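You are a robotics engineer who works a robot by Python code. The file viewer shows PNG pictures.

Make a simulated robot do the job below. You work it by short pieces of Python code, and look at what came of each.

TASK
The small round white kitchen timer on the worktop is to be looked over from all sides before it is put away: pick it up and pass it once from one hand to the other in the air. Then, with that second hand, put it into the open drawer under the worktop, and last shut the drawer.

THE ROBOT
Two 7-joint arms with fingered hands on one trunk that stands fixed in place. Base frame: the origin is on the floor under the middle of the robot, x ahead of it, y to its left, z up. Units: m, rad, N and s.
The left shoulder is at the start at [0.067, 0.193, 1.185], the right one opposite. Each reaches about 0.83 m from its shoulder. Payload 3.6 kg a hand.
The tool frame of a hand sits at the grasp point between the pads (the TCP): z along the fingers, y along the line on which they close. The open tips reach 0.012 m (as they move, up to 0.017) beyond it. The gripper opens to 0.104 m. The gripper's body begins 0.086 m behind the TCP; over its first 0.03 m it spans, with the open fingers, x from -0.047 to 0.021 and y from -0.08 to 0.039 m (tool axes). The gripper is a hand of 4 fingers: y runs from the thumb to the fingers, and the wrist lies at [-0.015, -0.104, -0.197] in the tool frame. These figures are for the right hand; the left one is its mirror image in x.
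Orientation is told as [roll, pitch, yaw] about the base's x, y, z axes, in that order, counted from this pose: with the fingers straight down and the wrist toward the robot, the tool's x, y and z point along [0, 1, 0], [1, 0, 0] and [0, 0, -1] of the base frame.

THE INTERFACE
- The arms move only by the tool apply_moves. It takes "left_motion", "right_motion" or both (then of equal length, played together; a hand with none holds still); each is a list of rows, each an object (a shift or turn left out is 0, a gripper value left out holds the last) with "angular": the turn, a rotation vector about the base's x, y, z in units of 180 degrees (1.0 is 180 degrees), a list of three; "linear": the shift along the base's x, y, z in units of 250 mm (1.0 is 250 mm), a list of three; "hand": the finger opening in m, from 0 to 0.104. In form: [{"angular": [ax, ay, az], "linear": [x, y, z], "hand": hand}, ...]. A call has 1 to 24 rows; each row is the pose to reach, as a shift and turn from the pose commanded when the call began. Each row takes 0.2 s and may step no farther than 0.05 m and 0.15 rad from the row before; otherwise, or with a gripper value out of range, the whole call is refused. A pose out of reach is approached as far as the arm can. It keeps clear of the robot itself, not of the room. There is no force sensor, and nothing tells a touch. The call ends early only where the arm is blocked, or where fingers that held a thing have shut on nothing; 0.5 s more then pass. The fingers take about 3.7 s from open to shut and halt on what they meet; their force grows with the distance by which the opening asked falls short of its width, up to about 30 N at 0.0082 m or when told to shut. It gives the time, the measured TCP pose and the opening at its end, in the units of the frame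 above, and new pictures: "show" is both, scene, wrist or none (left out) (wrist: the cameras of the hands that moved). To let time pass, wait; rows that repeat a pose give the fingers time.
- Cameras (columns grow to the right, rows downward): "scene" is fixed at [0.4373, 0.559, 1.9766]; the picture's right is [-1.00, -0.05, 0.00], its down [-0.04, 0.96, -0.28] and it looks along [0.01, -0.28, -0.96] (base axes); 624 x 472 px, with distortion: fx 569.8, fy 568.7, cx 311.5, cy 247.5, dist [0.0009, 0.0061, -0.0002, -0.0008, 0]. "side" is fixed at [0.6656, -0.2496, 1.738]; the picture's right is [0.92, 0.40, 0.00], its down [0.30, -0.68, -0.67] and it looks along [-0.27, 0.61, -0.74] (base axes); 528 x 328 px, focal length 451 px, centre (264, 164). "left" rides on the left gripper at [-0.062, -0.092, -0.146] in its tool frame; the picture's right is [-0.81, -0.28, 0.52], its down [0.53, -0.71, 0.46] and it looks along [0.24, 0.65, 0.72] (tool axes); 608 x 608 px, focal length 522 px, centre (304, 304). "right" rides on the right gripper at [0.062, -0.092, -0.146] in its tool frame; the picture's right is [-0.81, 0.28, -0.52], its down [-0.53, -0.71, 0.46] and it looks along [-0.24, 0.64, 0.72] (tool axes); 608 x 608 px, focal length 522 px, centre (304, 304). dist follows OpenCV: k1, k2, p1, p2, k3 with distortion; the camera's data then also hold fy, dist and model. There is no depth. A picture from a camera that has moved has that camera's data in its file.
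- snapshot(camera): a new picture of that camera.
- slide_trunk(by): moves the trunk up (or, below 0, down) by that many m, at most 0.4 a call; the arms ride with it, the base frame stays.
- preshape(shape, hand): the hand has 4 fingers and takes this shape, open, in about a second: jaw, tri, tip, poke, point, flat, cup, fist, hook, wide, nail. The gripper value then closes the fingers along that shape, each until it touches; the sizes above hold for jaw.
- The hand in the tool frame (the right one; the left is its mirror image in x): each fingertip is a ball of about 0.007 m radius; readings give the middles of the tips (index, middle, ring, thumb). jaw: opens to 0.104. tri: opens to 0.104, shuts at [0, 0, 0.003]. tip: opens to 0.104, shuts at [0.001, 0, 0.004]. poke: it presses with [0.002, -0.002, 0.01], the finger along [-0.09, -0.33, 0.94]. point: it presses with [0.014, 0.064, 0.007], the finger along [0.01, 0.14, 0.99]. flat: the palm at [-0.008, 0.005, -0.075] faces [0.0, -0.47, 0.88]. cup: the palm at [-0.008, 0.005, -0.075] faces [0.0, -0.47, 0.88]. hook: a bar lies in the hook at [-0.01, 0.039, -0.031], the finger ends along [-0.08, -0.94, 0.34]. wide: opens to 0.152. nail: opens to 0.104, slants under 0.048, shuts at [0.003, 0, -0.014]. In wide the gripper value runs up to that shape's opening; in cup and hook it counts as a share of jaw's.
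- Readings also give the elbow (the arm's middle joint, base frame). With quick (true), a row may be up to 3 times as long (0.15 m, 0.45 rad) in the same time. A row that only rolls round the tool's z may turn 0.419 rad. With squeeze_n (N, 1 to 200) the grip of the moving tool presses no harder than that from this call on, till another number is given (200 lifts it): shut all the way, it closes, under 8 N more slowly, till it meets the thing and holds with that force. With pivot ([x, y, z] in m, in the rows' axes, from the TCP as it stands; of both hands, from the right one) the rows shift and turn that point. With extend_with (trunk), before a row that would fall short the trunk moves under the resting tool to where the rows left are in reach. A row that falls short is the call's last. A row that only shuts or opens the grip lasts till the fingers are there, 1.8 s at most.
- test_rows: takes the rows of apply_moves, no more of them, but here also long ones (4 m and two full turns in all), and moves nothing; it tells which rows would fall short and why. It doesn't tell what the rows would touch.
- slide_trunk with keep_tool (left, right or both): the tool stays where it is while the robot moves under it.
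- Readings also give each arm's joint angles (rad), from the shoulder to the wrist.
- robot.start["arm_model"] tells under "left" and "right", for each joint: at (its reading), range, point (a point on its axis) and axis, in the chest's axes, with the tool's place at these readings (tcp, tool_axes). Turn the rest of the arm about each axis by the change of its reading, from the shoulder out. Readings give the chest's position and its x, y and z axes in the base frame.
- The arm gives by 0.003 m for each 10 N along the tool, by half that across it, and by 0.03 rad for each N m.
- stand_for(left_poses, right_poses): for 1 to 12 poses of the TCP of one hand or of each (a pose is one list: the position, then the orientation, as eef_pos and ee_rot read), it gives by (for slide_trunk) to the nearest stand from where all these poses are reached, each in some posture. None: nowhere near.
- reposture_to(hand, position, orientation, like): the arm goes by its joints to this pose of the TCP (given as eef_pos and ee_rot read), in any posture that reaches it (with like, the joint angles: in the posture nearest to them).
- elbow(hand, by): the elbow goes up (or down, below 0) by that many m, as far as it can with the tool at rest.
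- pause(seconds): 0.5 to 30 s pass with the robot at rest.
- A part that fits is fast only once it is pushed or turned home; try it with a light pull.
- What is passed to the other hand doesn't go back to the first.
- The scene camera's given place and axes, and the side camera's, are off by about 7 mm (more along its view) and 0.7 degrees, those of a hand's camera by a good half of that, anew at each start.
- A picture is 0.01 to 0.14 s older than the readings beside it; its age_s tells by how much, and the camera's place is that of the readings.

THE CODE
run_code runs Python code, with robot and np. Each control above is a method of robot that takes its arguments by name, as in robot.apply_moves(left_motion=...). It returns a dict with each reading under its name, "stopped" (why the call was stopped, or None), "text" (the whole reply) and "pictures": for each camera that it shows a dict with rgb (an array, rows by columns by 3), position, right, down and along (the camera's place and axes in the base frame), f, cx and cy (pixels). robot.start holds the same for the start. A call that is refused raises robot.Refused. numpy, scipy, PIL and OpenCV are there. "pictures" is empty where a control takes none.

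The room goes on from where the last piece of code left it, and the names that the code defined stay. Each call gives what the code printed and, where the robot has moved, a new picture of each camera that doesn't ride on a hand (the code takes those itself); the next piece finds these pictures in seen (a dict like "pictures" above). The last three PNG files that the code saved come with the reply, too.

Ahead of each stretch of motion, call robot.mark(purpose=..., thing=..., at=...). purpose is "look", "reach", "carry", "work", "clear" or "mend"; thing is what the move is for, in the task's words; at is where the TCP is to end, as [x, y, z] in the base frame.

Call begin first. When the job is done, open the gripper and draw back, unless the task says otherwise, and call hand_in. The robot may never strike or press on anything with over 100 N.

Request:
begin()

```text
The code runs in /workdir/runs/start0.
clock: 0.0
left_eef_pos: [0.3738, 0.4036, 1.081]
left_ee_rot: [0.001, 0.001, 0.0]
left_gripper_width: 0.1033
left_shape: jaw
left_fingertips: [[-0.0062, 0.0587, 0.0031], [0.0111, 0.0587, 0.0037], [0.027, 0.0604, 0.0003], [-0.0002, -0.059, 0.0021]]
left_joint angles: [0.119, 1.225, 0.955, 2.227, 1.382, -1.632, 0.365]
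left_elbow: [0.0563, 0.4932, 1.1017]
right_eef_pos: [0.53, 0.002, 1.1549]
right_ee_rot: [0.0, 0.001, 0.0]
right_gripper_width: 0.1036
right_shape: jaw
right_fingertips: [[0.0069, 0.0581, 0.0029], [-0.011, 0.06, 0.0034], [-0.0279, 0.0587, -0.0002], [0.0002, -0.0598, 0.0017]]
right_joint angles: [2.386, 0.387, -1.459, 1.724, -1.843, 1.609, -1.826]
right_elbow: [0.3463, -0.2833, 1.2911]
trunk travel left (down, up): [-0.417, 0.119]
chest position: [0.0488, 0.0006, 1.1945]
chest axes: [[0.893, 0.0, -0.4501], [0.0, 1.0, 0.0], [0.4501, 0.0, 0.893]]
at 0 s; pictures: scene, side
```

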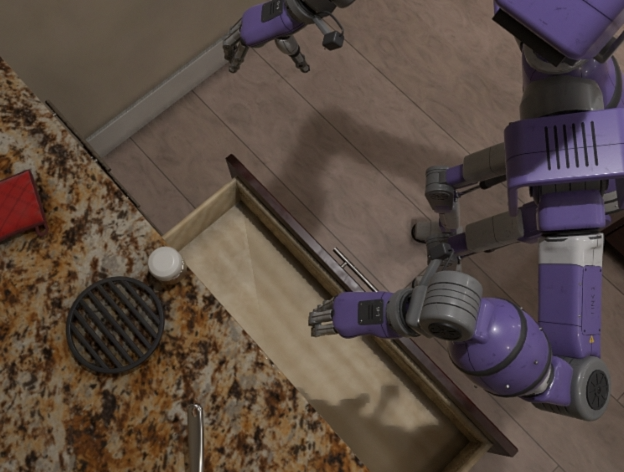

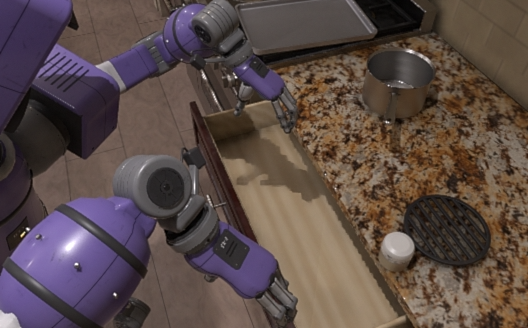

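```python
import numpy as np, cv2, json
from PIL import Image
print(robot.start.keys())
for k,v in robot.start.items():
    if k not in('pictures','text'): print(k,v)
for c,p in robot.start['pictures'].items():
    print(c,{k:v for k,v in p.items() if k!='rgb'})
def save(rgb,name,s=2,box=None):
    im=Image.fromarray(np.asarray(rgb).astype(np.uint8))
    if box: im=im.crop(box)
    im=im.resize((int(im.width*s),int(im.height*s)),Image.BICUBIC); im.save(name)
P0=robot.start['pictures']
save(P0['scene']['rgb'],'scene.png',2.5)
save(P0['side']['rgb'],'side.png',3)
```

```text
dict_keys(['stopped', 'text', 'clock', 'left_eef_pos', 'left_ee_rot', 'left_gripper_width', 'left_shape', 'left_fingertips', 'left_joint angles', 'left_elbow', 'right_eef_pos', 'right_ee_rot', 'right_gripper_width', 'right_shape', 'right_fingertips', 'right_joint angles', 'right_elbow', 'trunk travel left (down, up)', 'chest position', 'chest axes', 'pictures', 'arm_model'])
stopped None
clock 0.0
left_eef_pos [0.3738, 0.4036, 1.081]
left_ee_rot [0.001, 0.001, 0.0]
left_gripper_width 0.1033
left_shape jaw
left_fingertips [[-0.0062, 0.0587, 0.0031], [0.0111, 0.0587, 0.0037], [0.027, 0.0604, 0.0003], [-0.0002, -0.059, 0.0021]]
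left_joint angles [0.119, 1.225, 0.955, 2.227, 1.382, -1.632, 0.365]
left_elbow [0.0563, 0.4932, 1.1017]
right_eef_pos [0.53, 0.002, 1.1549]
right_ee_rot [0.0, 0.001, 0.0]
right_gripper_width 0.1036
right_shape jaw
right_fingertips [[0.0069, 0.0581, 0.0029], [-0.011, 0.06, 0.0034], [-0.0279, 0.0587, -0.0002], [0.0002, -0.0598, 0.0017]]
right_joint angles [2.386, 0.387, -1.459, 1.724, -1.843, 1.609, -1.826]
right_elbow [0.3463, -0.2833, 1.2911]
trunk travel left (down, up) [-0.417, 0.119]
chest position [0.0488, 0.0006, 1.1945]
chest axes [[0.893, 0.0, -0.4501], [0.0, 1.0, 0.0], [0.4501, 0.0, 0.893]]
arm_model {'left': {'at': [0.11903, 1.22609, 0.95452, 2.22756, 1.383, -1.63153, 0.36408], 'range': [[-1.15192, 2.96706], [-0.40143, 2.56563], [-2.56563, 2.56563], [0.03491, 2.51327], [-2.86234, 2.86234], [-2.00713, 2.00713], [-3.00197, 3.00197]], 'point': [[0.02, 0.1246, 0.0], [0.02, 0.1926, 0.0], [0.0238, 0.2807, -0.0314], [0.0466, 0.4943, -0.0805], [0.0891, 0.4881, 0.0061], [0.1592, 0.4184, 0.1752], [0.2085, 0.4184, 0.1509]], 'axis': [[0.0, -1.0, 0.0], [0.9929, 0.0, 0.1188], [-0.0401, -0.9412, 0.3355], [0.8748, -0.1953, -0.4433], [-0.3578, 0.3562, -0.8632], [-0.1574, -0.9342, -0.3202], [-0.897, -0.0004, 0.442]], 'slides': [False, False, False, False, False, False, False], 'tcp': [0.3413, 0.4035, 0.0461], 'tool_axes': [[0.0, 1.0, 0.0008], [0.8928, -0.0003, 0.4504], [0.4504, 0.0007, -0.8928]]}, 'right': {'at': [2.38534, 0.38834, -1.45892, 1.72456, -1.84377, 1.6085, -1.82596], 'range': [[-1.15192, 2.96706], [-0.40143, 2.56563], [-2.56563, 2.56563], [0.03491, 2.51327], [-2.86234, 2.86234], [-2.00713, 2.00713], [-3.00197, 3.00197]], 'point': [[0.02, -0.1246, 0.0], [0.02, -0.1926, 0.0], [0.0794, -0.228, 0.063], [0.2233, -0.2839, 0.2203], [0.2496, -0.2016, 0.2636], [0.2647, -0.0122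, 0.3112], [0.3141, -0.0122, 0.2869]], 'axis': [[0.0, -1.0, 0.0], [0.7274, 0.0, -0.6862], [0.6351, -0.3786, 0.6733], [-0.7519, -0.1033, 0.6512], [0.0776, 0.9669, 0.243], [-0.4278, 0.2524, -0.8679], [0.897, 0.0001, -0.4421]], 'slides': [False, False, False, False, False, False, False], 'tcp': [0.4468, 0.0028, 0.1821], 'tool_axes': [[-0.0001, 1.0, 0.0], [0.8929, 0.0001, 0.4503], [0.4503, 0.0, -0.8929]]}}
scene {'position': array([0.4373, 0.559 , 1.9766]), 'right': array([-0.9989, -0.0466,  0.    ]), 'down': array([-0.0448,  0.9589, -0.2802]), 'along': array([ 0.0131, -0.2799, -0.9599]), 'f': 569.8, 'cx': 311.5, 'cy': 247.5, 'fy': 568.7, 'dist': array([ 0.0009,  0.0061, -0.0002, -0.0008,  0.    ]), 'model': 'radial', 'age_s': 0.116}
right {'position': array([0.4399, 0.0654, 1.301 ]), 'right': array([ 0.2754, -0.8102,  0.5176]), 'down': array([-0.7139, -0.5329, -0.4543]), 'along': array([ 0.6439, -0.2443, -0.7251]), 'f': 522.2, 'cx': 304.0, 'cy': 304.0, 'age_s': 0.021}
left {'position': array([0.2833, 0.3407, 1.2284]), 'right': array([-0.2766, -0.8094, -0.518 ]), 'down': array([-0.7122,  0.5346, -0.455 ]), 'along': array([ 0.6452,  0.2431, -0.7244]), 'f': 522.2, 'cx': 304.0, 'cy': 304.0, 'age_s': 0.016}
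side {'position': array([ 0.6656, -0.2496,  1.738 ]), 'right': array([0.9152, 0.4029, 0.    ]), 'down': array([ 0.2987, -0.6785, -0.6712]), 'along': array([-0.2704,  0.6143, -0.7413]), 'f': 450.6, 'cx': 264.0, 'cy': 164.0, 'age_s': 0.072}
at 0 s; pictures: scene.png, side.png
```

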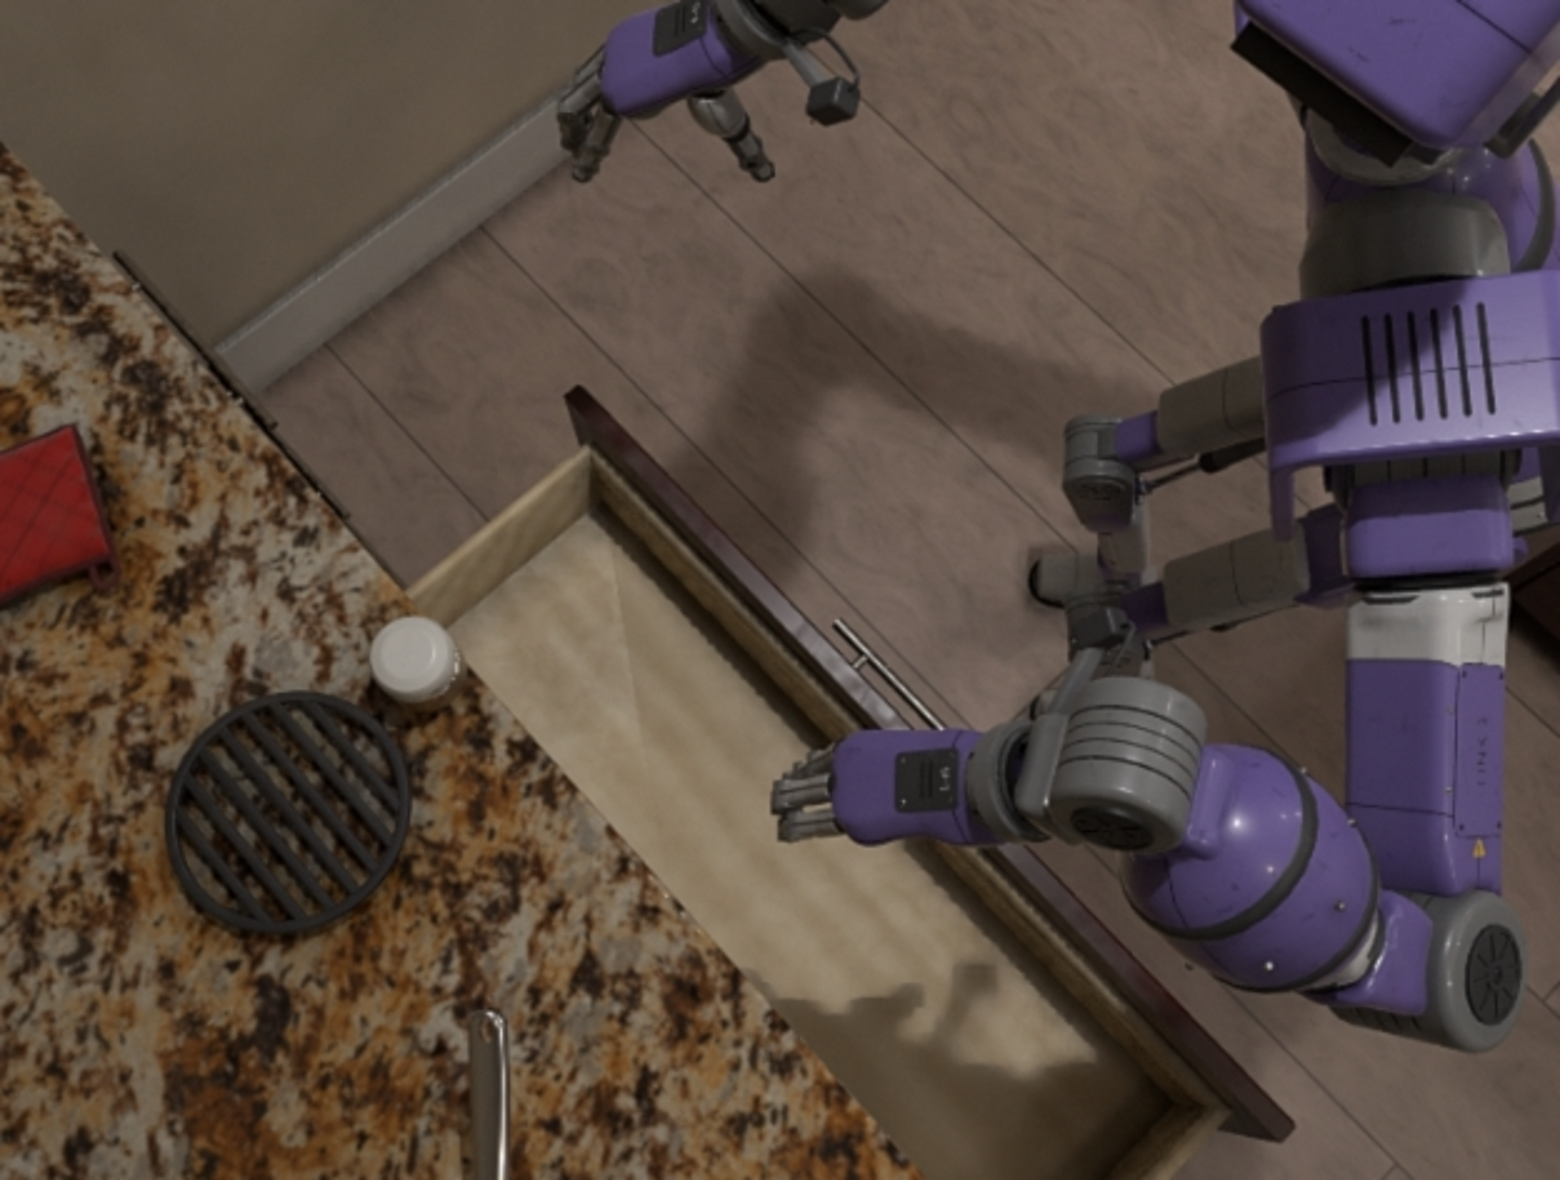

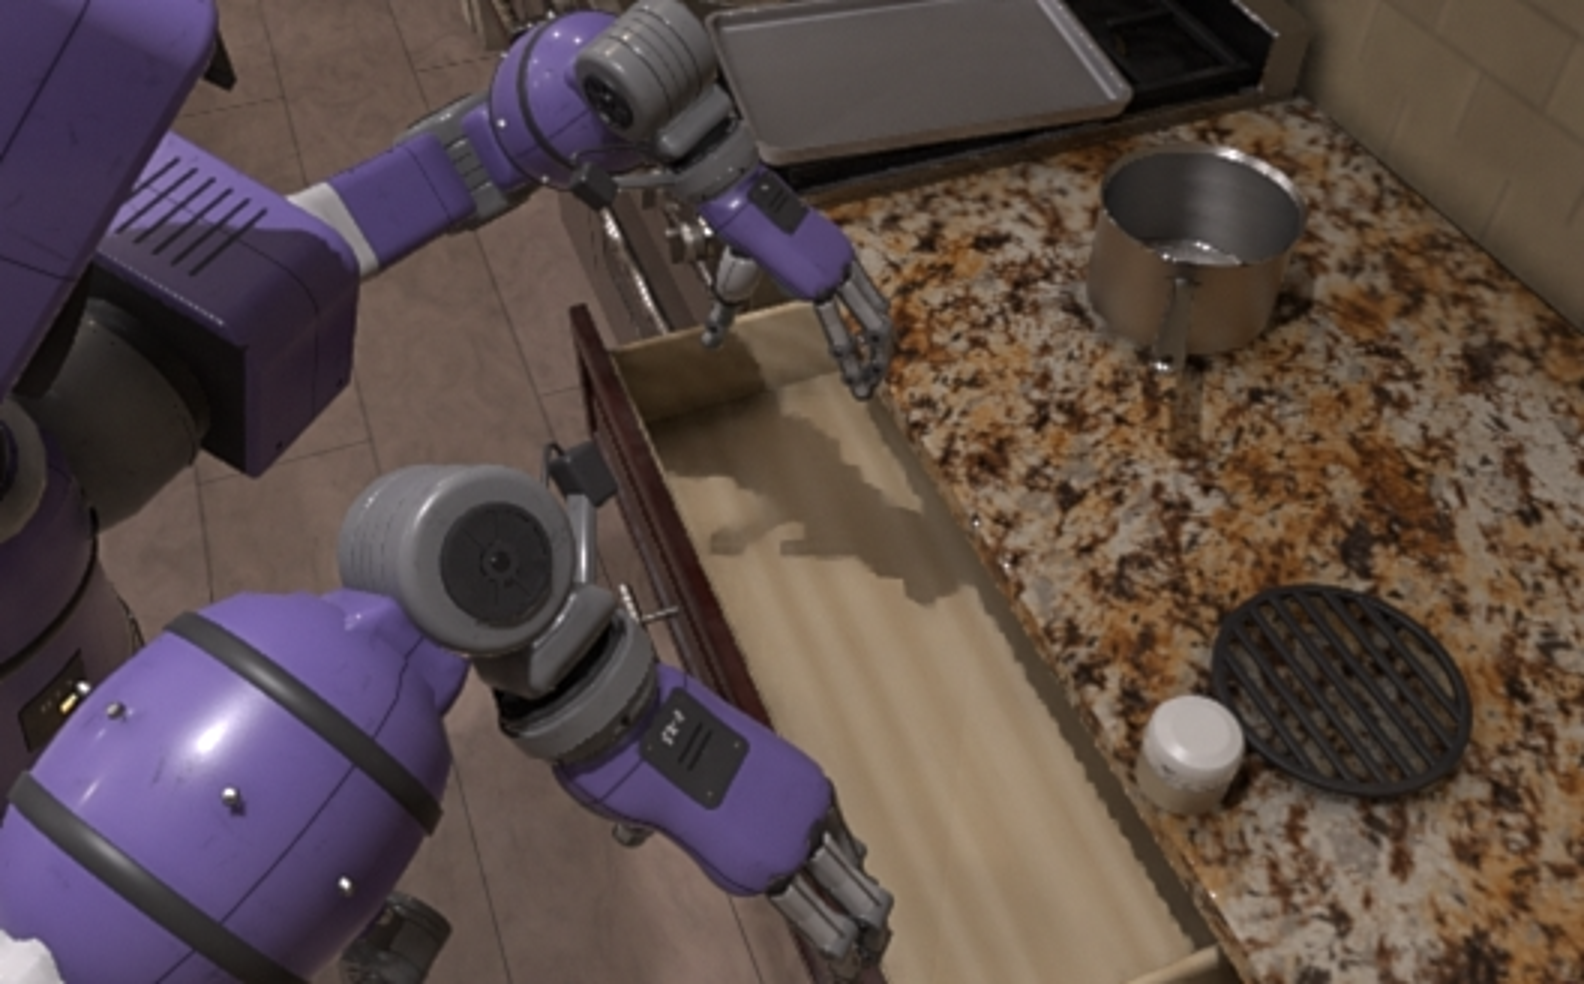

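```python
save(P0['right']['rgb'],'r.png',2)
save(P0['left']['rgb'],'l.png',2)
a=Image.fromarray(P0['scene']['rgb']).crop((130,228,202,300)).resize((720,720),Image.BICUBIC)
b=Image.fromarray(P0['side']['rgb']).crop((361,215,433,287)).resize((720,720),Image.BICUBIC)
im=Image.new('RGB',(1440,720)); im.paste(a,(0,0)); im.paste(b,(720,0)); im.save('z.png')
```

```text
at 0 s; pictures: r.png, l.png, z.png
```

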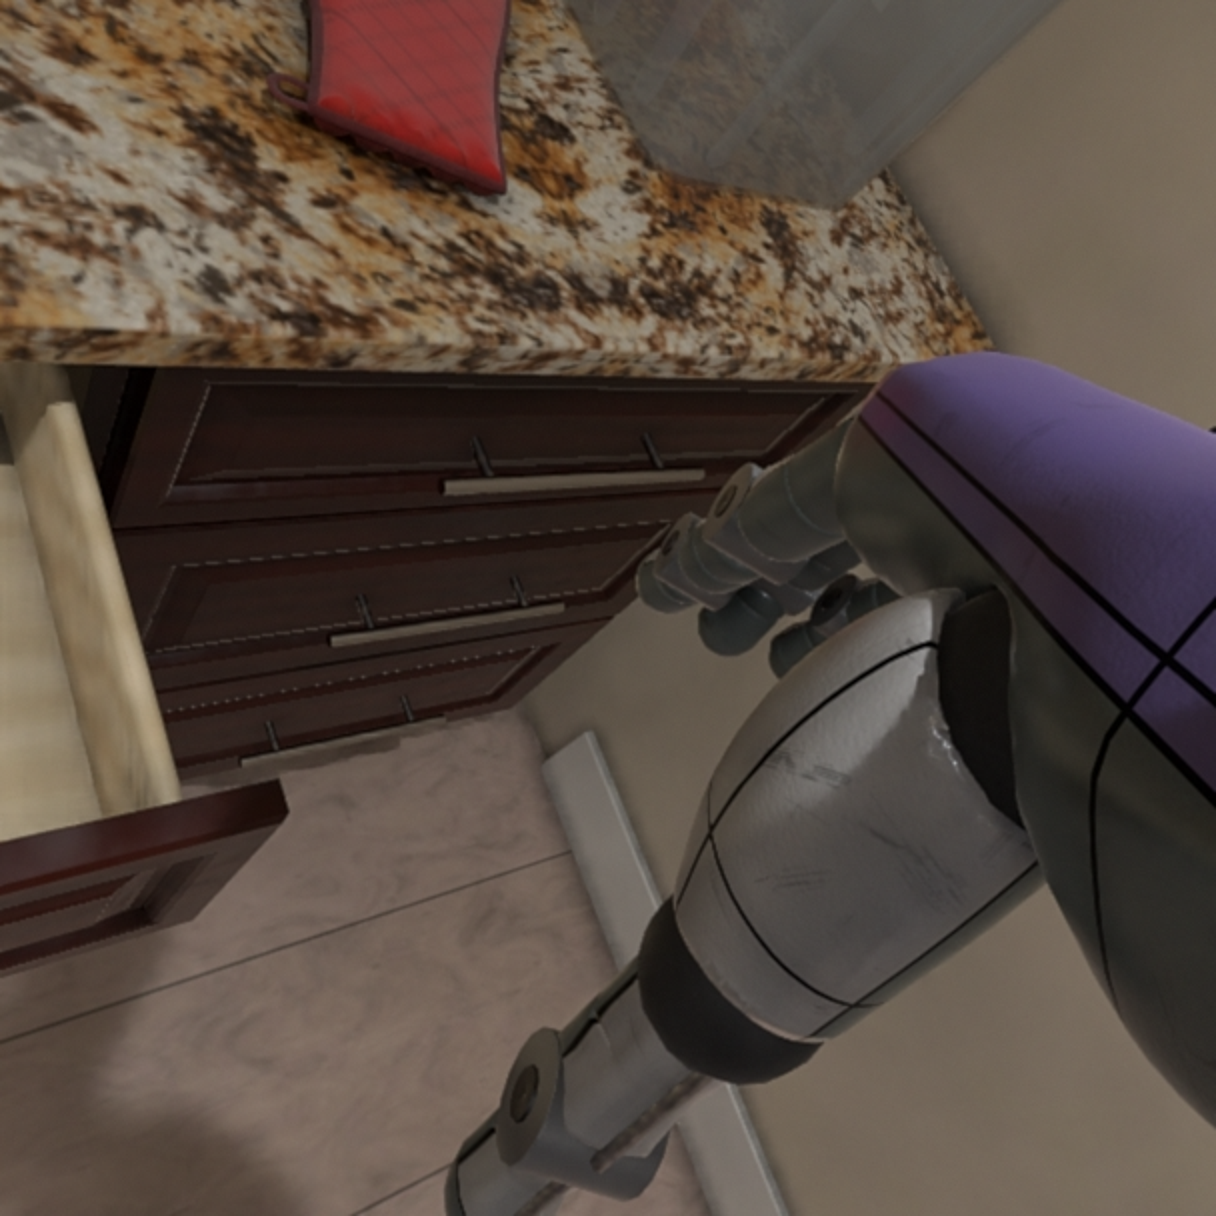

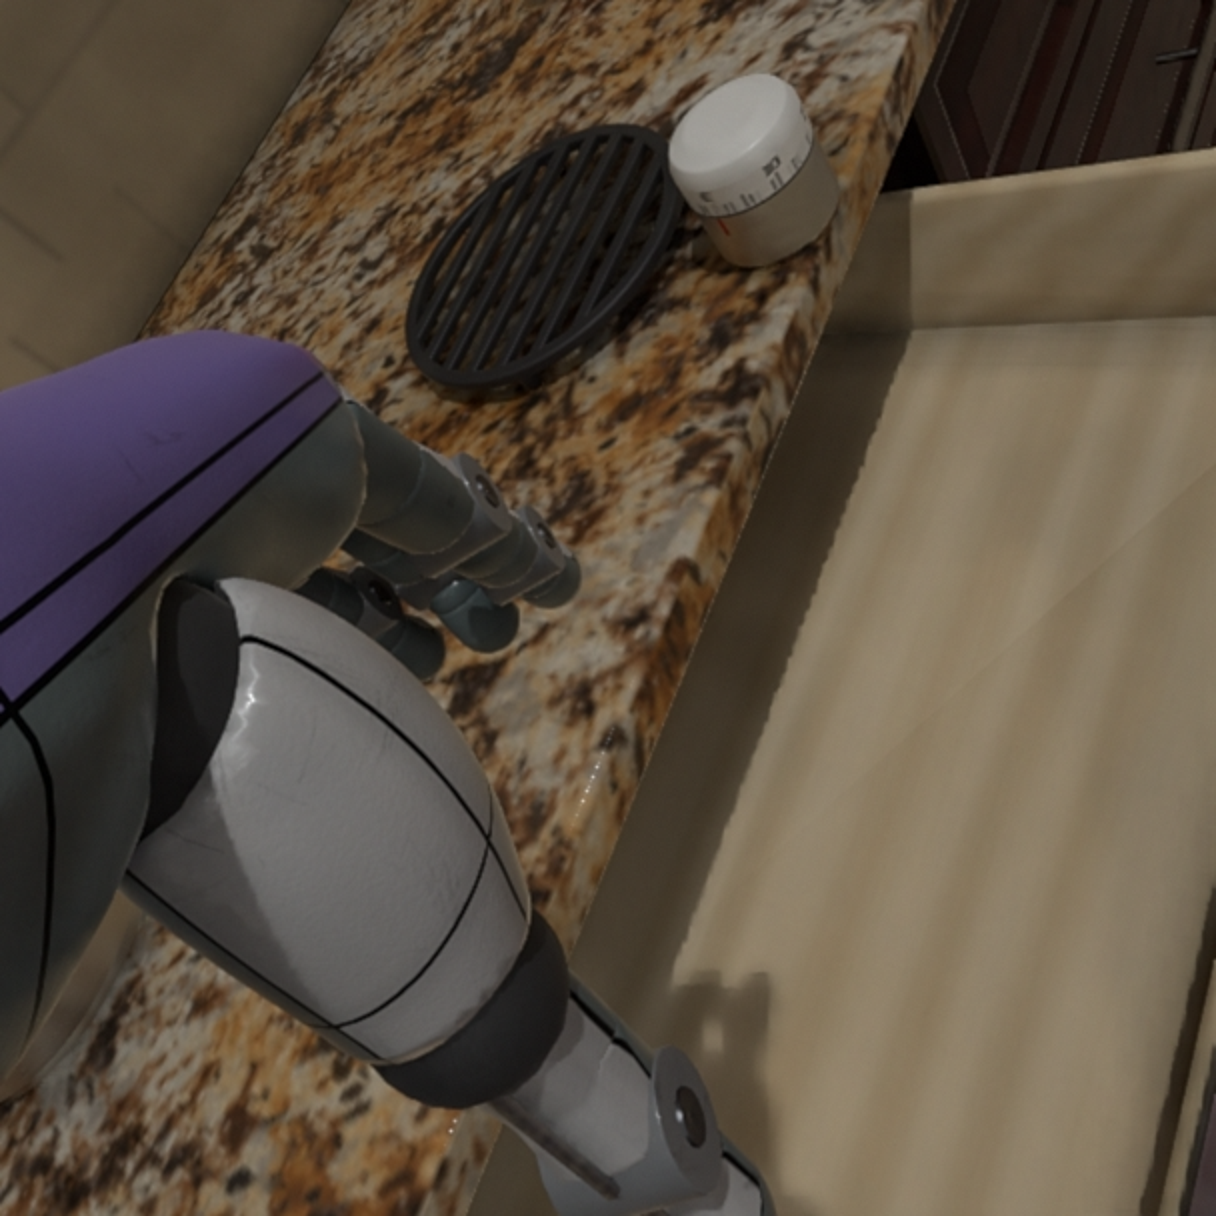

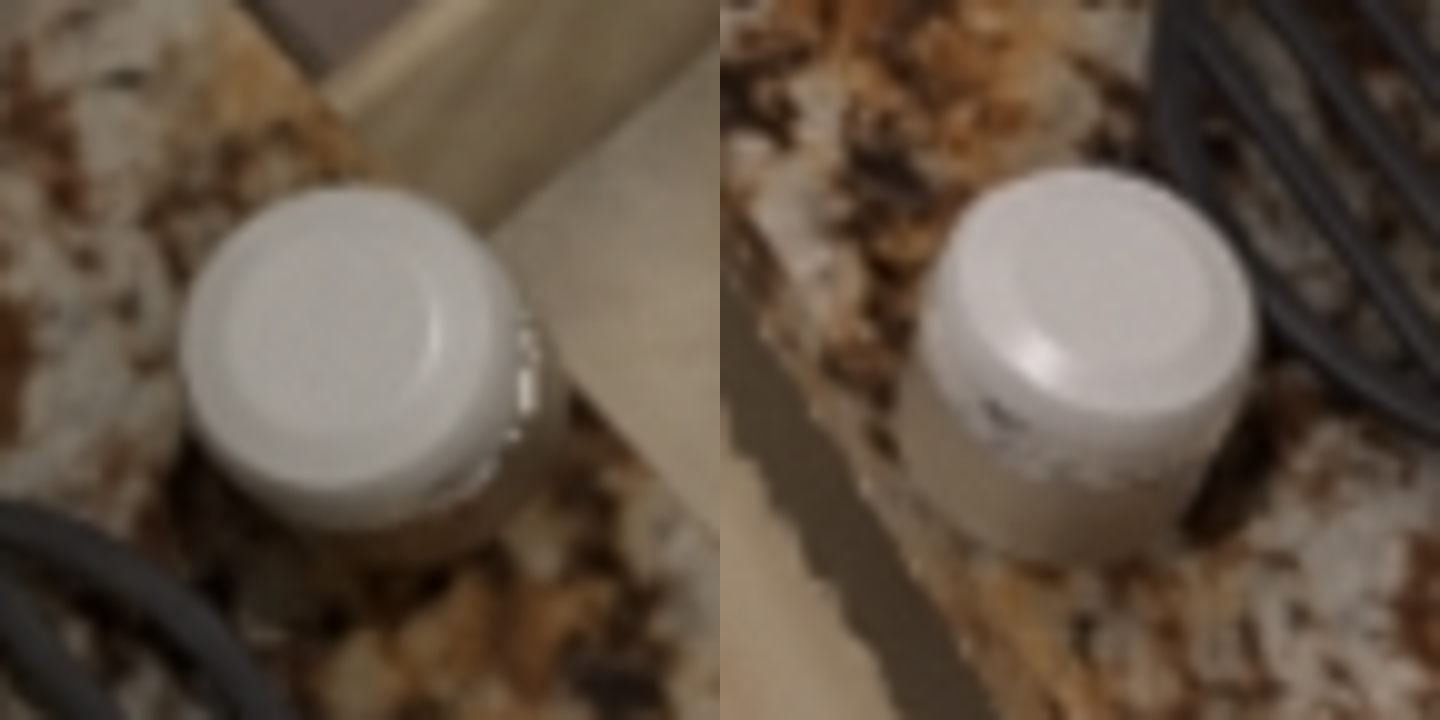

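```python
from scipy.spatial.transform import Rotation as Rot
from scipy.optimize import least_squares
np.set_printoptions(precision=4,suppress=True,linewidth=150)
def ray(p,u,v):
    d=np.array(p['along'])+np.array(p['right'])*(u-p['cx'])/p['f']+np.array(p['down'])*(v-p['cy'])/p.get('fy',p['f'])
    return np.array(p['position']),d/np.linalg.norm(d)
def proj(p,X):
    X=np.atleast_2d(X)-np.array(p['position'])
    z=X@np.array(p['along'])
    return np.c_[p['cx']+p['f']*(X@np.array(p['right']))/z,p['cy']+p.get('fy',p['f'])*(X@np.array(p['down']))/z]
def tri(obs):
    A=np.zeros((3,3));b=np.zeros(3);rs=[]
    for p,u,v in obs:
        o,d=ray(p,u,v);M=np.eye(3)-np.outer(d,d);A+=M;b+=M@o;rs.append((o,M))
    X=np.linalg.solve(A,b)
    return X,[round(float(np.linalg.norm(M@(X-o))),4) for o,M in rs]
def onz(p,u,v,z):
    o,d=ray(p,u,v);return o+d*(z-o[2])/d[2]
sc,sd,L,R=P0['scene'],P0['side'],P0['left'],P0['right']
print('timer top',tri([(sc,162.5,260.7),(sd,399.8,243.2),(L,366.5,62)]))
print(tri([(sc,162.5,260.7),(sd,399.8,243.2)]),tri([(sd,399.8,243.2),(L,366.5,62)]),tri([(sc,162.5,260.7),(L,366.5,62)]))
print('front right top outer',tri([(sc,580/2.5,385/2.5),(R,288/2,812/2)]))
print('front right top inner',tri([(sc,565/2.5,396/2.5),(R,279/2,781/2)]))
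print('front left top outer',tri([(sc,1295/2.5,1127/2.5),(sd,570/3,308/3)]))
print('front left top inner',tri([(sc,1280/2.5,1143/2.5),(sd,586/3,305/3)]))
print('left wall front top',tri([(sc,1222/2.5,1112/2.5),(sd,613/3,349/3)]))
print('right wall front top',tri([(sc,588/2.5,448/2.5),(R,170/2,790/2)]))
print('mitt corner',tri([(sc,75/2.5,425/2.5),(R,505/2,192/2)]))
print('mitt loop',tri([(sc,108/2.5,588/2.5),(R,270/2,80/2)]))
print('pan handle hole',tri([(sc,489/2.5,1034/2.5),(sd,1165/3,362/3)]))
print('trivet c',tri([(sc,288/2.5,812/2.5),(sd,1342/3,690/3),(L,550/2,248/2)]))
```

```text
timer top (array([0.7192, 0.2997, 0.9659]), [0.0047, 0.0041, 0.0066])
(array([0.7197, 0.3028, 0.9693]), [0.0024, 0.0024]) (array([0.7154, 0.2977, 0.9681]), [0.0046, 0.0046]) (array([0.7261, 0.2964, 0.9569]), [0.0035, 0.0035])
front right top outer (array([0.639 , 0.0188, 0.835 ]), [0.0024, 0.0024])
front right top inner (array([0.6514, 0.029 , 0.8325]), [0.0021, 0.0021])
front left top outer (array([0.0531, 0.6059, 0.87  ]), [0.0033, 0.0033])
front left top inner (array([0.0643, 0.6176, 0.8687]), [0.0032, 0.0032])
left wall front top (array([0.0988, 0.5998, 0.8382]), [0.0012, 0.0012])
right wall front top (array([0.6314, 0.0679, 0.8105]), [0.0027, 0.0027])
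mitt corner (array([1.0394, 0.1014, 0.9007]), [0.0054, 0.0054])
mitt loop (array([0.9873, 0.241 , 0.9007]), [0.0045, 0.0045])
pan handle hole (array([0.6188, 0.5674, 1.0393]), [0.0014, 0.0014])
trivet c (array([0.8092, 0.4103, 0.9168]), [0.0069, 0.0035, 0.0095])
at 0 s; pictures: none, as the robot has not moved
```

```python
from PIL import ImageDraw
R0=np.array([[0,1,0],[1,0,0],[0,0,-1.]]).T
def rotm(rpy): return Rot.from_euler('xyz',rpy).as_matrix()@R0
def rpy_of(M): return Rot.from_matrix(M@R0.T).as_euler('xyz')
def tips(st,h): return np.array(st[h+'_eef_pos'])+np.array(st[h+'_fingertips'])@rotm(st[h+'_ee_rot']).T
def crop(p,c,half,size=600,pts=None):
    x0,y0=int(c[0]-half),int(c[1]-half)
    im=Image.fromarray(p['rgb']).crop((x0,y0,x0+2*half,y0+2*half)).resize((size,size),Image.BICUBIC)
    s=size/(2*half);d=ImageDraw.Draw(im)
    if pts is not None:
        for u,v in pts:
            x,y=(u-x0)*s,(v-y0)*s; d.ellipse((x-2,y-2,x+2,y+2),fill=(0,255,0))
    d.text((3,3),f'{x0},{y0} s={s}',fill=(255,255,0))
    return im
def tile(ims,name,n=3):
    w,h=ims[0].size;r=(len(ims)+n-1)//n
    im=Image.new('RGB',(w*min(n,len(ims)),h*r))
    for i,a in enumerate(ims): im.paste(a,((i%n)*w,(i//n)*h))
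    im.save(name)
S0=robot.start
ims=[]
for p in (sc,sd):
    for h in('left','right'):
        uv=proj(p,tips(S0,h)); print(uv)
        ims.append(crop(p,(uv[1]+uv[3])/2,60,720,uv))
tile(ims,'a.png',2)
ims=[]
for p,h in((L,'left'),(R,'right')):
    uv=proj(p,tips(S0,h));print(uv); ims.append(crop(p,uv[1],72,720,uv))
tile(ims,'b.png',2)
```

```text
[[319.2373 308.3192]
 [318.766  319.1511]
 [317.2751 328.7876]
 [393.2364 315.3495]]
[[236.3336  65.5368]
 [236.133   56.3811]
 [237.4756  46.4088]
 [307.3374  64.4488]]
[[286.458  132.9199]
 [289.4679 127.9565]
 [292.9978 122.3564]
 [237.4734 115.7163]]
[[288.3707 306.9275]
 [284.7311 319.3175]
 [279.0745 329.2705]
 [209.6024 278.772 ]]
[[282.1442 286.2748]
 [250.6188 308.8474]
 [216.3372 322.0242]
 [369.1645 591.1452]]
[[326.6781 284.8432]
 [360.6085 305.0266]
 [395.8771 324.3664]
 [241.8046 594.9821]]
at 0 s; pictures: a.png, b.png
```

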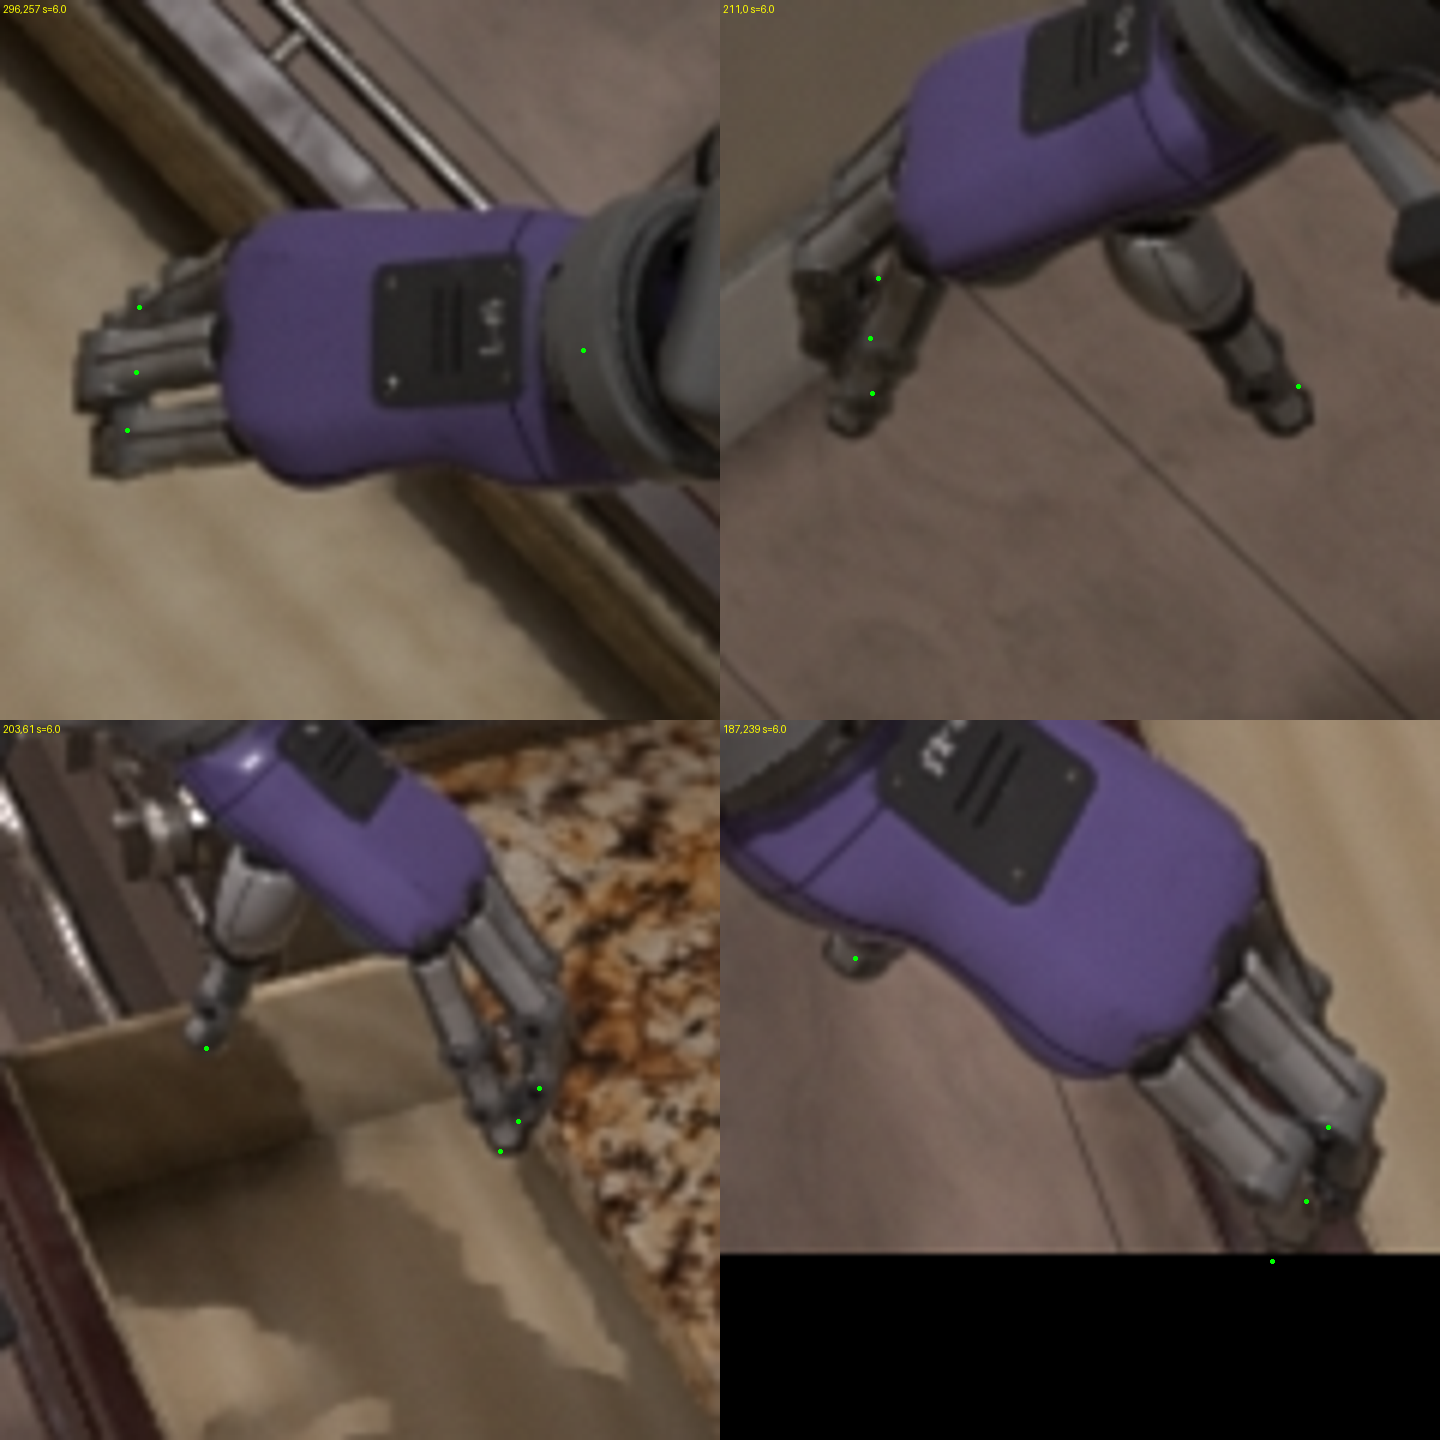

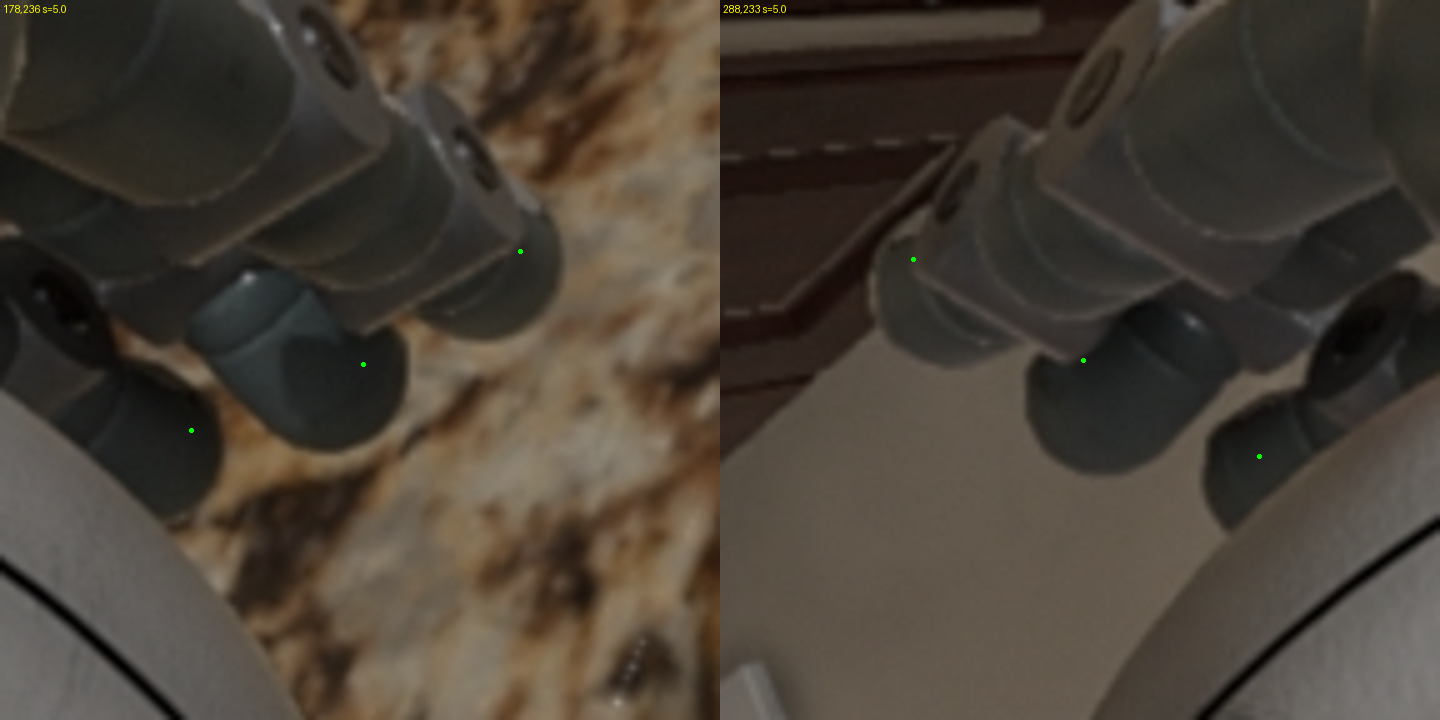

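```python
def ortho(p,z,x0=0.2,x1=1.3,y0=-0.2,y1=1.1,res=0.001):
    xs=np.arange(x0,x1,res);ys=np.arange(y0,y1,res)
    X,Y=np.meshgrid(xs,ys)
    uv=proj(p,np.c_[X.ravel(),Y.ravel(),np.full(X.size,z)])-0.5
    m=uv.reshape(len(ys),len(xs),2).astype(np.float32)
    return cv2.remap(p['rgb'],m[...,0],m[...,1],cv2.INTER_CUBIC)
O={k:ortho(P0[k],0.91) for k in P0}
tile([Image.fromarray(O[k]).resize((660,780)) for k in O],'a.png',2)
print(list(O))
def gray(a): 
    g=cv2.cvtColor(a,cv2.COLOR_RGB2GRAY).astype(np.float32); return cv2.GaussianBlur(g,(0,0),1.5)
def match(pa,pb,z=0.91,step=40,h=25,sr=35,th=0.85):
    A=gray(ortho(pa,z));B=gray(ortho(pb,z));out=[]
    for j in range(h+sr,A.shape[0]-h-sr,step):
        for i in range(h+sr,A.shape[1]-h-sr,step):
            x,y=0.2+i*.001,-0.2+j*.001
            if x+y<1.04: continue
            t=A[j-h:j+h+1,i-h:i+h+1]
            if t.min()<1 or t.std()<10: continue
            s=B[j-h-sr:j+h+sr+1,i-h-sr:i+h+sr+1]
            r=cv2.matchTemplate(s,t,cv2.TM_CCOEFF_NORMED)
            _,mx,_,(a,b)=cv2.minMaxLoc(r)
            if mx<th or a in(0,2*sr) or b in (0,2*sr) or s[b:b+2*h+1,a:a+2*h+1].min()<1: continue
            da=(r[b,a-1]-r[b,a+1])/(2*(r[b,a-1]-2*mx+r[b,a+1]));db=(r[b-1,a]-r[b+1,a])/(2*(r[b-1,a]-2*mx+r[b+1,a]))
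            dx,dy=(a+da-sr)*.001,(b+db-sr)*.001
            out.append((proj(pa,[x,y,z])[0],proj(pb,[x+dx,y+dy,z])[0],(x,y),(dx,dy),mx))
    return out
MM={}
for a,b in[('scene','side'),('scene','left'),('scene','right'),('side','left'),('left','right')]:
    MM[a,b]=match(P0[a],P0[b]); m=MM[a,b]
    print(a,b,len(m),np.median([k[3] for k in m],0) if m else None,np.std([k[3] for k in m],0) if m else None)
```

```text
['scene', 'right', 'left', 'side']
scene side 68 [-0.0032 -0.003 ] [0.0005 0.0016]
scene left 24 [-0.0088 -0.0098] [0.0054 0.0017]
scene right 29 [-0.0104 -0.0202] [0.0023 0.0011]
side left 24 [-0.0028 -0.0046] [0.0052 0.0021]
left right 2 [ 0.0016 -0.0134] [0.0001 0.0004]
at 0 s; pictures: a.png
```

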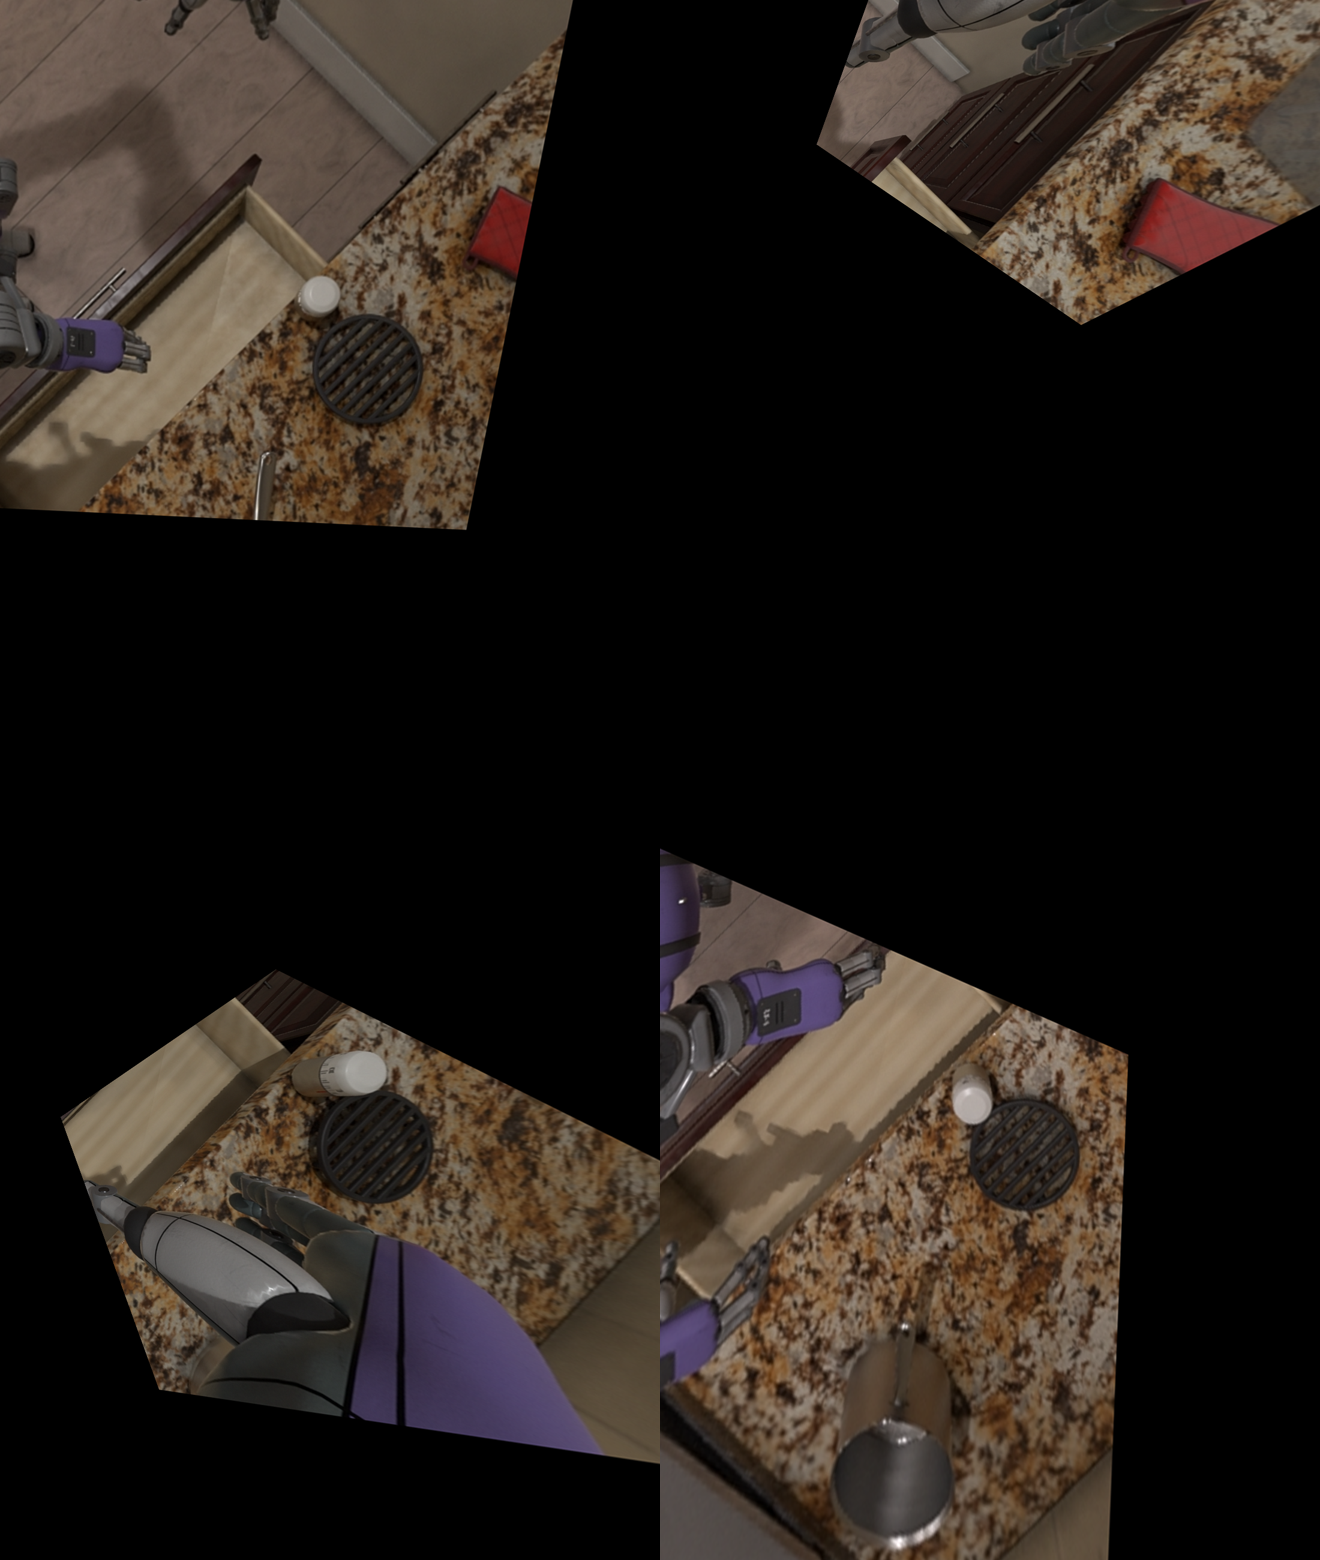

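```python
cams=['scene','side','left','right']
def adj(p,d):
    A=np.c_[p['right'],p['down'],p['along']]
    q=dict(p);q['position']=np.array(p['position'])+A@d[:3]
    B=A@Rot.from_rotvec(d[3:]).as_matrix()
    q['right'],q['down'],q['along']=B.T;return q
tl,tr=tips(S0,'left'),tips(S0,'right')
nomR=np.array([[0.0063,0.059,0.003],[-0.011,0.0593,0.0037],[-0.0277,0.0598,0],[0,-0.0597,0.002]]);nomL=nomR*[-1,1,1]
tl=np.array(S0['left_eef_pos'])+nomL@rotm(S0['left_ee_rot']).T
tr=np.array(S0['right_eef_pos'])+nomR@rotm(S0['right_ee_rot']).T
known=[('scene',sc,tr[0],(211+(851-720)/6,414/6),0.8),('scene',sc,tr[3],(211+(1287-720)/6,410/6),0.8),
('side',sd,tl[3],(203+206/6,61+(1030-720)/6),0.8),('side',sd,tl[0],(203+507/6,61+(1138-720)/6),0.8),('side',sd,tr[3],(187+(853-720)/6,239+(948-720)/6),1.2),
('left',L,tl[0],(178+485/5,236+262/5),3),('left',L,tl[1],(178+330/5,236+373/5),3),('left',L,tl[2],(178+145/5,236+445/5),3),
('right',R,tr[0],(288+(948-720)/5,233+290/5),3),('right',R,tr[1],(288+(1103-720)/5,233+397/5),3),('right',R,tr[2],(288+(1280-720)/5,233+470/5),3)]
pairs=[(a,P0[a],b,P0[b],np.array([k[0] for k in m]),np.array([k[1] for k in m])) for (a,b),m in MM.items() if m]
free=[[('scene',sc,163,261.2),('side',sd,399.8,243.2),('left',L,366.5,62)],
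[('scene',sc,580/2.5,385/2.5),('right',R,144,406)],[('scene',sc,565/2.5,396/2.5),('right',R,139.5,390.5)],
[('scene',sc,1295/2.5,1127/2.5),('side',sd,190,308/3)],[('scene',sc,512,1143/2.5),('side',sd,586/3,305/3)]]
def onzv(p,uv,z):
    d=np.array(p['along'])+np.outer((uv[:,0]-p['cx'])/p['f'],p['right'])+np.outer((uv[:,1]-p['cy'])/p.get('fy',p['f']),p['down'])
    return p['position']+d*((z-p['position'][2])/d[:,2])[:,None]
def res(x):
    D={c:x[6*i:6*i+6] for i,c in enumerate(cams)};z=x[24];r=[]
    for c in cams:
        s=np.array([.005,.005,.008,.008,.008,.008])*(1 if c in('scene','side') else .55)
        r+=list(D[c]/s)
    for c,p,X,uv,s in known: r+=list((proj(adj(p,D[c]),X)[0]-uv)/s)
    for a,pa,b,pb,ua,ub in pairs:
        r+=list((proj(adj(pb,D[b]),onzv(adj(pa,D[a]),ua,z))-ub).ravel()/0.7)
    for f in free:
        ob=[(adj(p,D[c]),u,v) for c,p,u,v in f];X,_=tri(ob)
        for p,u,v in ob: r+=list((proj(p,X)[0]-(u,v))/1.0)
    return np.array(r)
sol=least_squares(res,np.r_[np.zeros(24),0.91],loss='soft_l1',f_scale=2,x_scale=0.005)
D={c:sol.x[6*i:6*i+6] for i,c in enumerate(cams)};ZW=sol.x[24]
print(D,ZW,np.sqrt(np.mean(sol.fun**2)),np.sqrt(np.diag(np.linalg.inv(sol.jac.T@sol.jac)))[24])
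print(sol.fun[:46])
C0={c:adj(P0[c],D[c]) for c in cams}
for f in free: print(tri([(C0[c],u,v) for c,p,u,v in f]))
```

```text
{'scene': array([-0.0048,  0.    ,  0.0016,  0.0064,  0.008 ,  0.0046]), 'side': array([-0.0012,  0.0025,  0.0016, -0.0025,  0.0006,  0.0014]), 'left': array([ 0.0034, -0.0002,  0.0041,  0.0049, -0.0043, -0.0047]), 'right': array([-0.002 , -0.0009, -0.006 ,  0.0071, -0.0036, -0.0018])} 0.9085831869696451 1.33524596092663 0.0014138171636271886
[-0.9548  0.002   0.2035  0.8009  1.0057  0.5801 -0.2472  0.5087  0.1961 -0.3165  0.0726  0.1758  1.2405 -0.0646  0.9377  1.1028 -0.9722 -1.0613
 -0.7158 -0.3382 -1.3746  1.6076 -0.8119 -0.4055  0.4904  0.1082 -0.9563 -0.229   0.0914  0.6371 -0.7567 -0.187   0.9285 -0.5189  0.2162 -0.1273
 -0.1188 -0.048   0.1263  0.4809  0.1506 -0.1017  0.05   -0.009  -0.1328  0.3125]
(array([0.7174, 0.2951, 0.9663]), [0.0009, 0.0022, 0.0025])
(array([0.626, 0.027, 0.869]), [0.0004, 0.0004])
(array([0.6381, 0.0365, 0.8656]), [0.0, 0.0])
(array([0.0523, 0.6019, 0.866 ]), [0.0008, 0.0008])
(array([0.0636, 0.6135, 0.8647]), [0.0008, 0.0008])
at 0 s; pictures: none, as the robot has not moved
```

```python
sc,sd,L,R=[C0[c] for c in cams]
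def circ(c,r,ax=(0,0,1),n=36):
    ax=np.array(ax,float);ax/=np.linalg.norm(ax);a=np.cross(ax,[0.3,1,0.2]);a/=np.linalg.norm(a);b=np.cross(ax,a)
    t=np.linspace(0,2*np.pi,n,endpoint=False);return np.array(c)+r*(np.outer(np.cos(t),a)+np.outer(np.sin(t),b))
cx,cy=0.7174,0.2951
pts=np.r_[circ((cx,cy,ZW),.031),circ((cx,cy,ZW+.03),.031),circ((cx,cy,.9663),.02),circ((cx,cy,.961),.029)]
tile([crop(p,proj(p,[cx,cy,.94])[0],h,600,proj(p,pts)) for p,h in((sc,30),(sd,30),(L,60))],'a.png')
print('floor corner right front',tri([(sc,590/2.5,513/2.5),(R,110/2,850/2)]))
print('worktop edge',[onz(sc,u/2.5,v/2.5,ZW) for u,v in[(0,140),(410,598),(600,815),(922,1178)]])
print([onz(R,u/2,v/2,ZW) for u,v in[(0,325),(990,345)]])
for z in(.74,.75,.76,.77,.78,.79):
    print(z,'sc',onz(sc,590/2.5,513/2.5,z)[:2],onz(sc,452/2.5,625/2.5,z)[:2],'L',onz(L,912/2,329/2,z)[:2],onz(L,607,317/2,z)[:2],'R',onz(R,15/2,465/2,z)[:2],onz(R,100/2,815/2,z)[:2])
save(P0['scene']['rgb'],'b.png',6,(150,130,400,330))
```

```text
floor corner right front (array([0.6319, 0.0823, 0.7061]), [0.0007, 0.0007])
worktop edge [array([ 1.1387, -0.1647,  0.9086]), array([0.7374, 0.2351, 0.9086]), array([0.5758, 0.3994, 0.9086]), array([0.3315, 0.6446, 0.9086])]
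[array([0.7345, 0.236 , 0.9086]), array([ 1.3129, -0.3077,  0.9086])]
0.74 sc [0.6274 0.0947] [0.7433 0.2078] L [0.7773 0.2521] [0.6595 0.1358] R [0.7835 0.2441] [0.6332 0.0956]
0.75 sc [0.6259 0.0985] [0.7409 0.2107] L [0.7671 0.2539] [0.6517 0.14  ] R [0.7773 0.241 ] [0.6297 0.0951]
0.76 sc [0.6244 0.1022] [0.7384 0.2135] L [0.7569 0.2557] [0.644  0.1442] R [0.7712 0.2379] [0.6262 0.0946]
0.77 sc [0.6229 0.106 ] [0.736  0.2163] L [0.7467 0.2575] [0.6363 0.1484] R [0.765  0.2348] [0.6227 0.0941]
0.78 sc [0.6214 0.1097] [0.7336 0.2192] L [0.7366 0.2592] [0.6285 0.1526] R [0.7589 0.2317] [0.6192 0.0937]
0.79 sc [0.6199 0.1135] [0.7311 0.222 ] L [0.7264 0.261 ] [0.6208 0.1568] R [0.7527 0.2286] [0.6157 0.0932]
at 0 s; pictures: a.png, b.png
```

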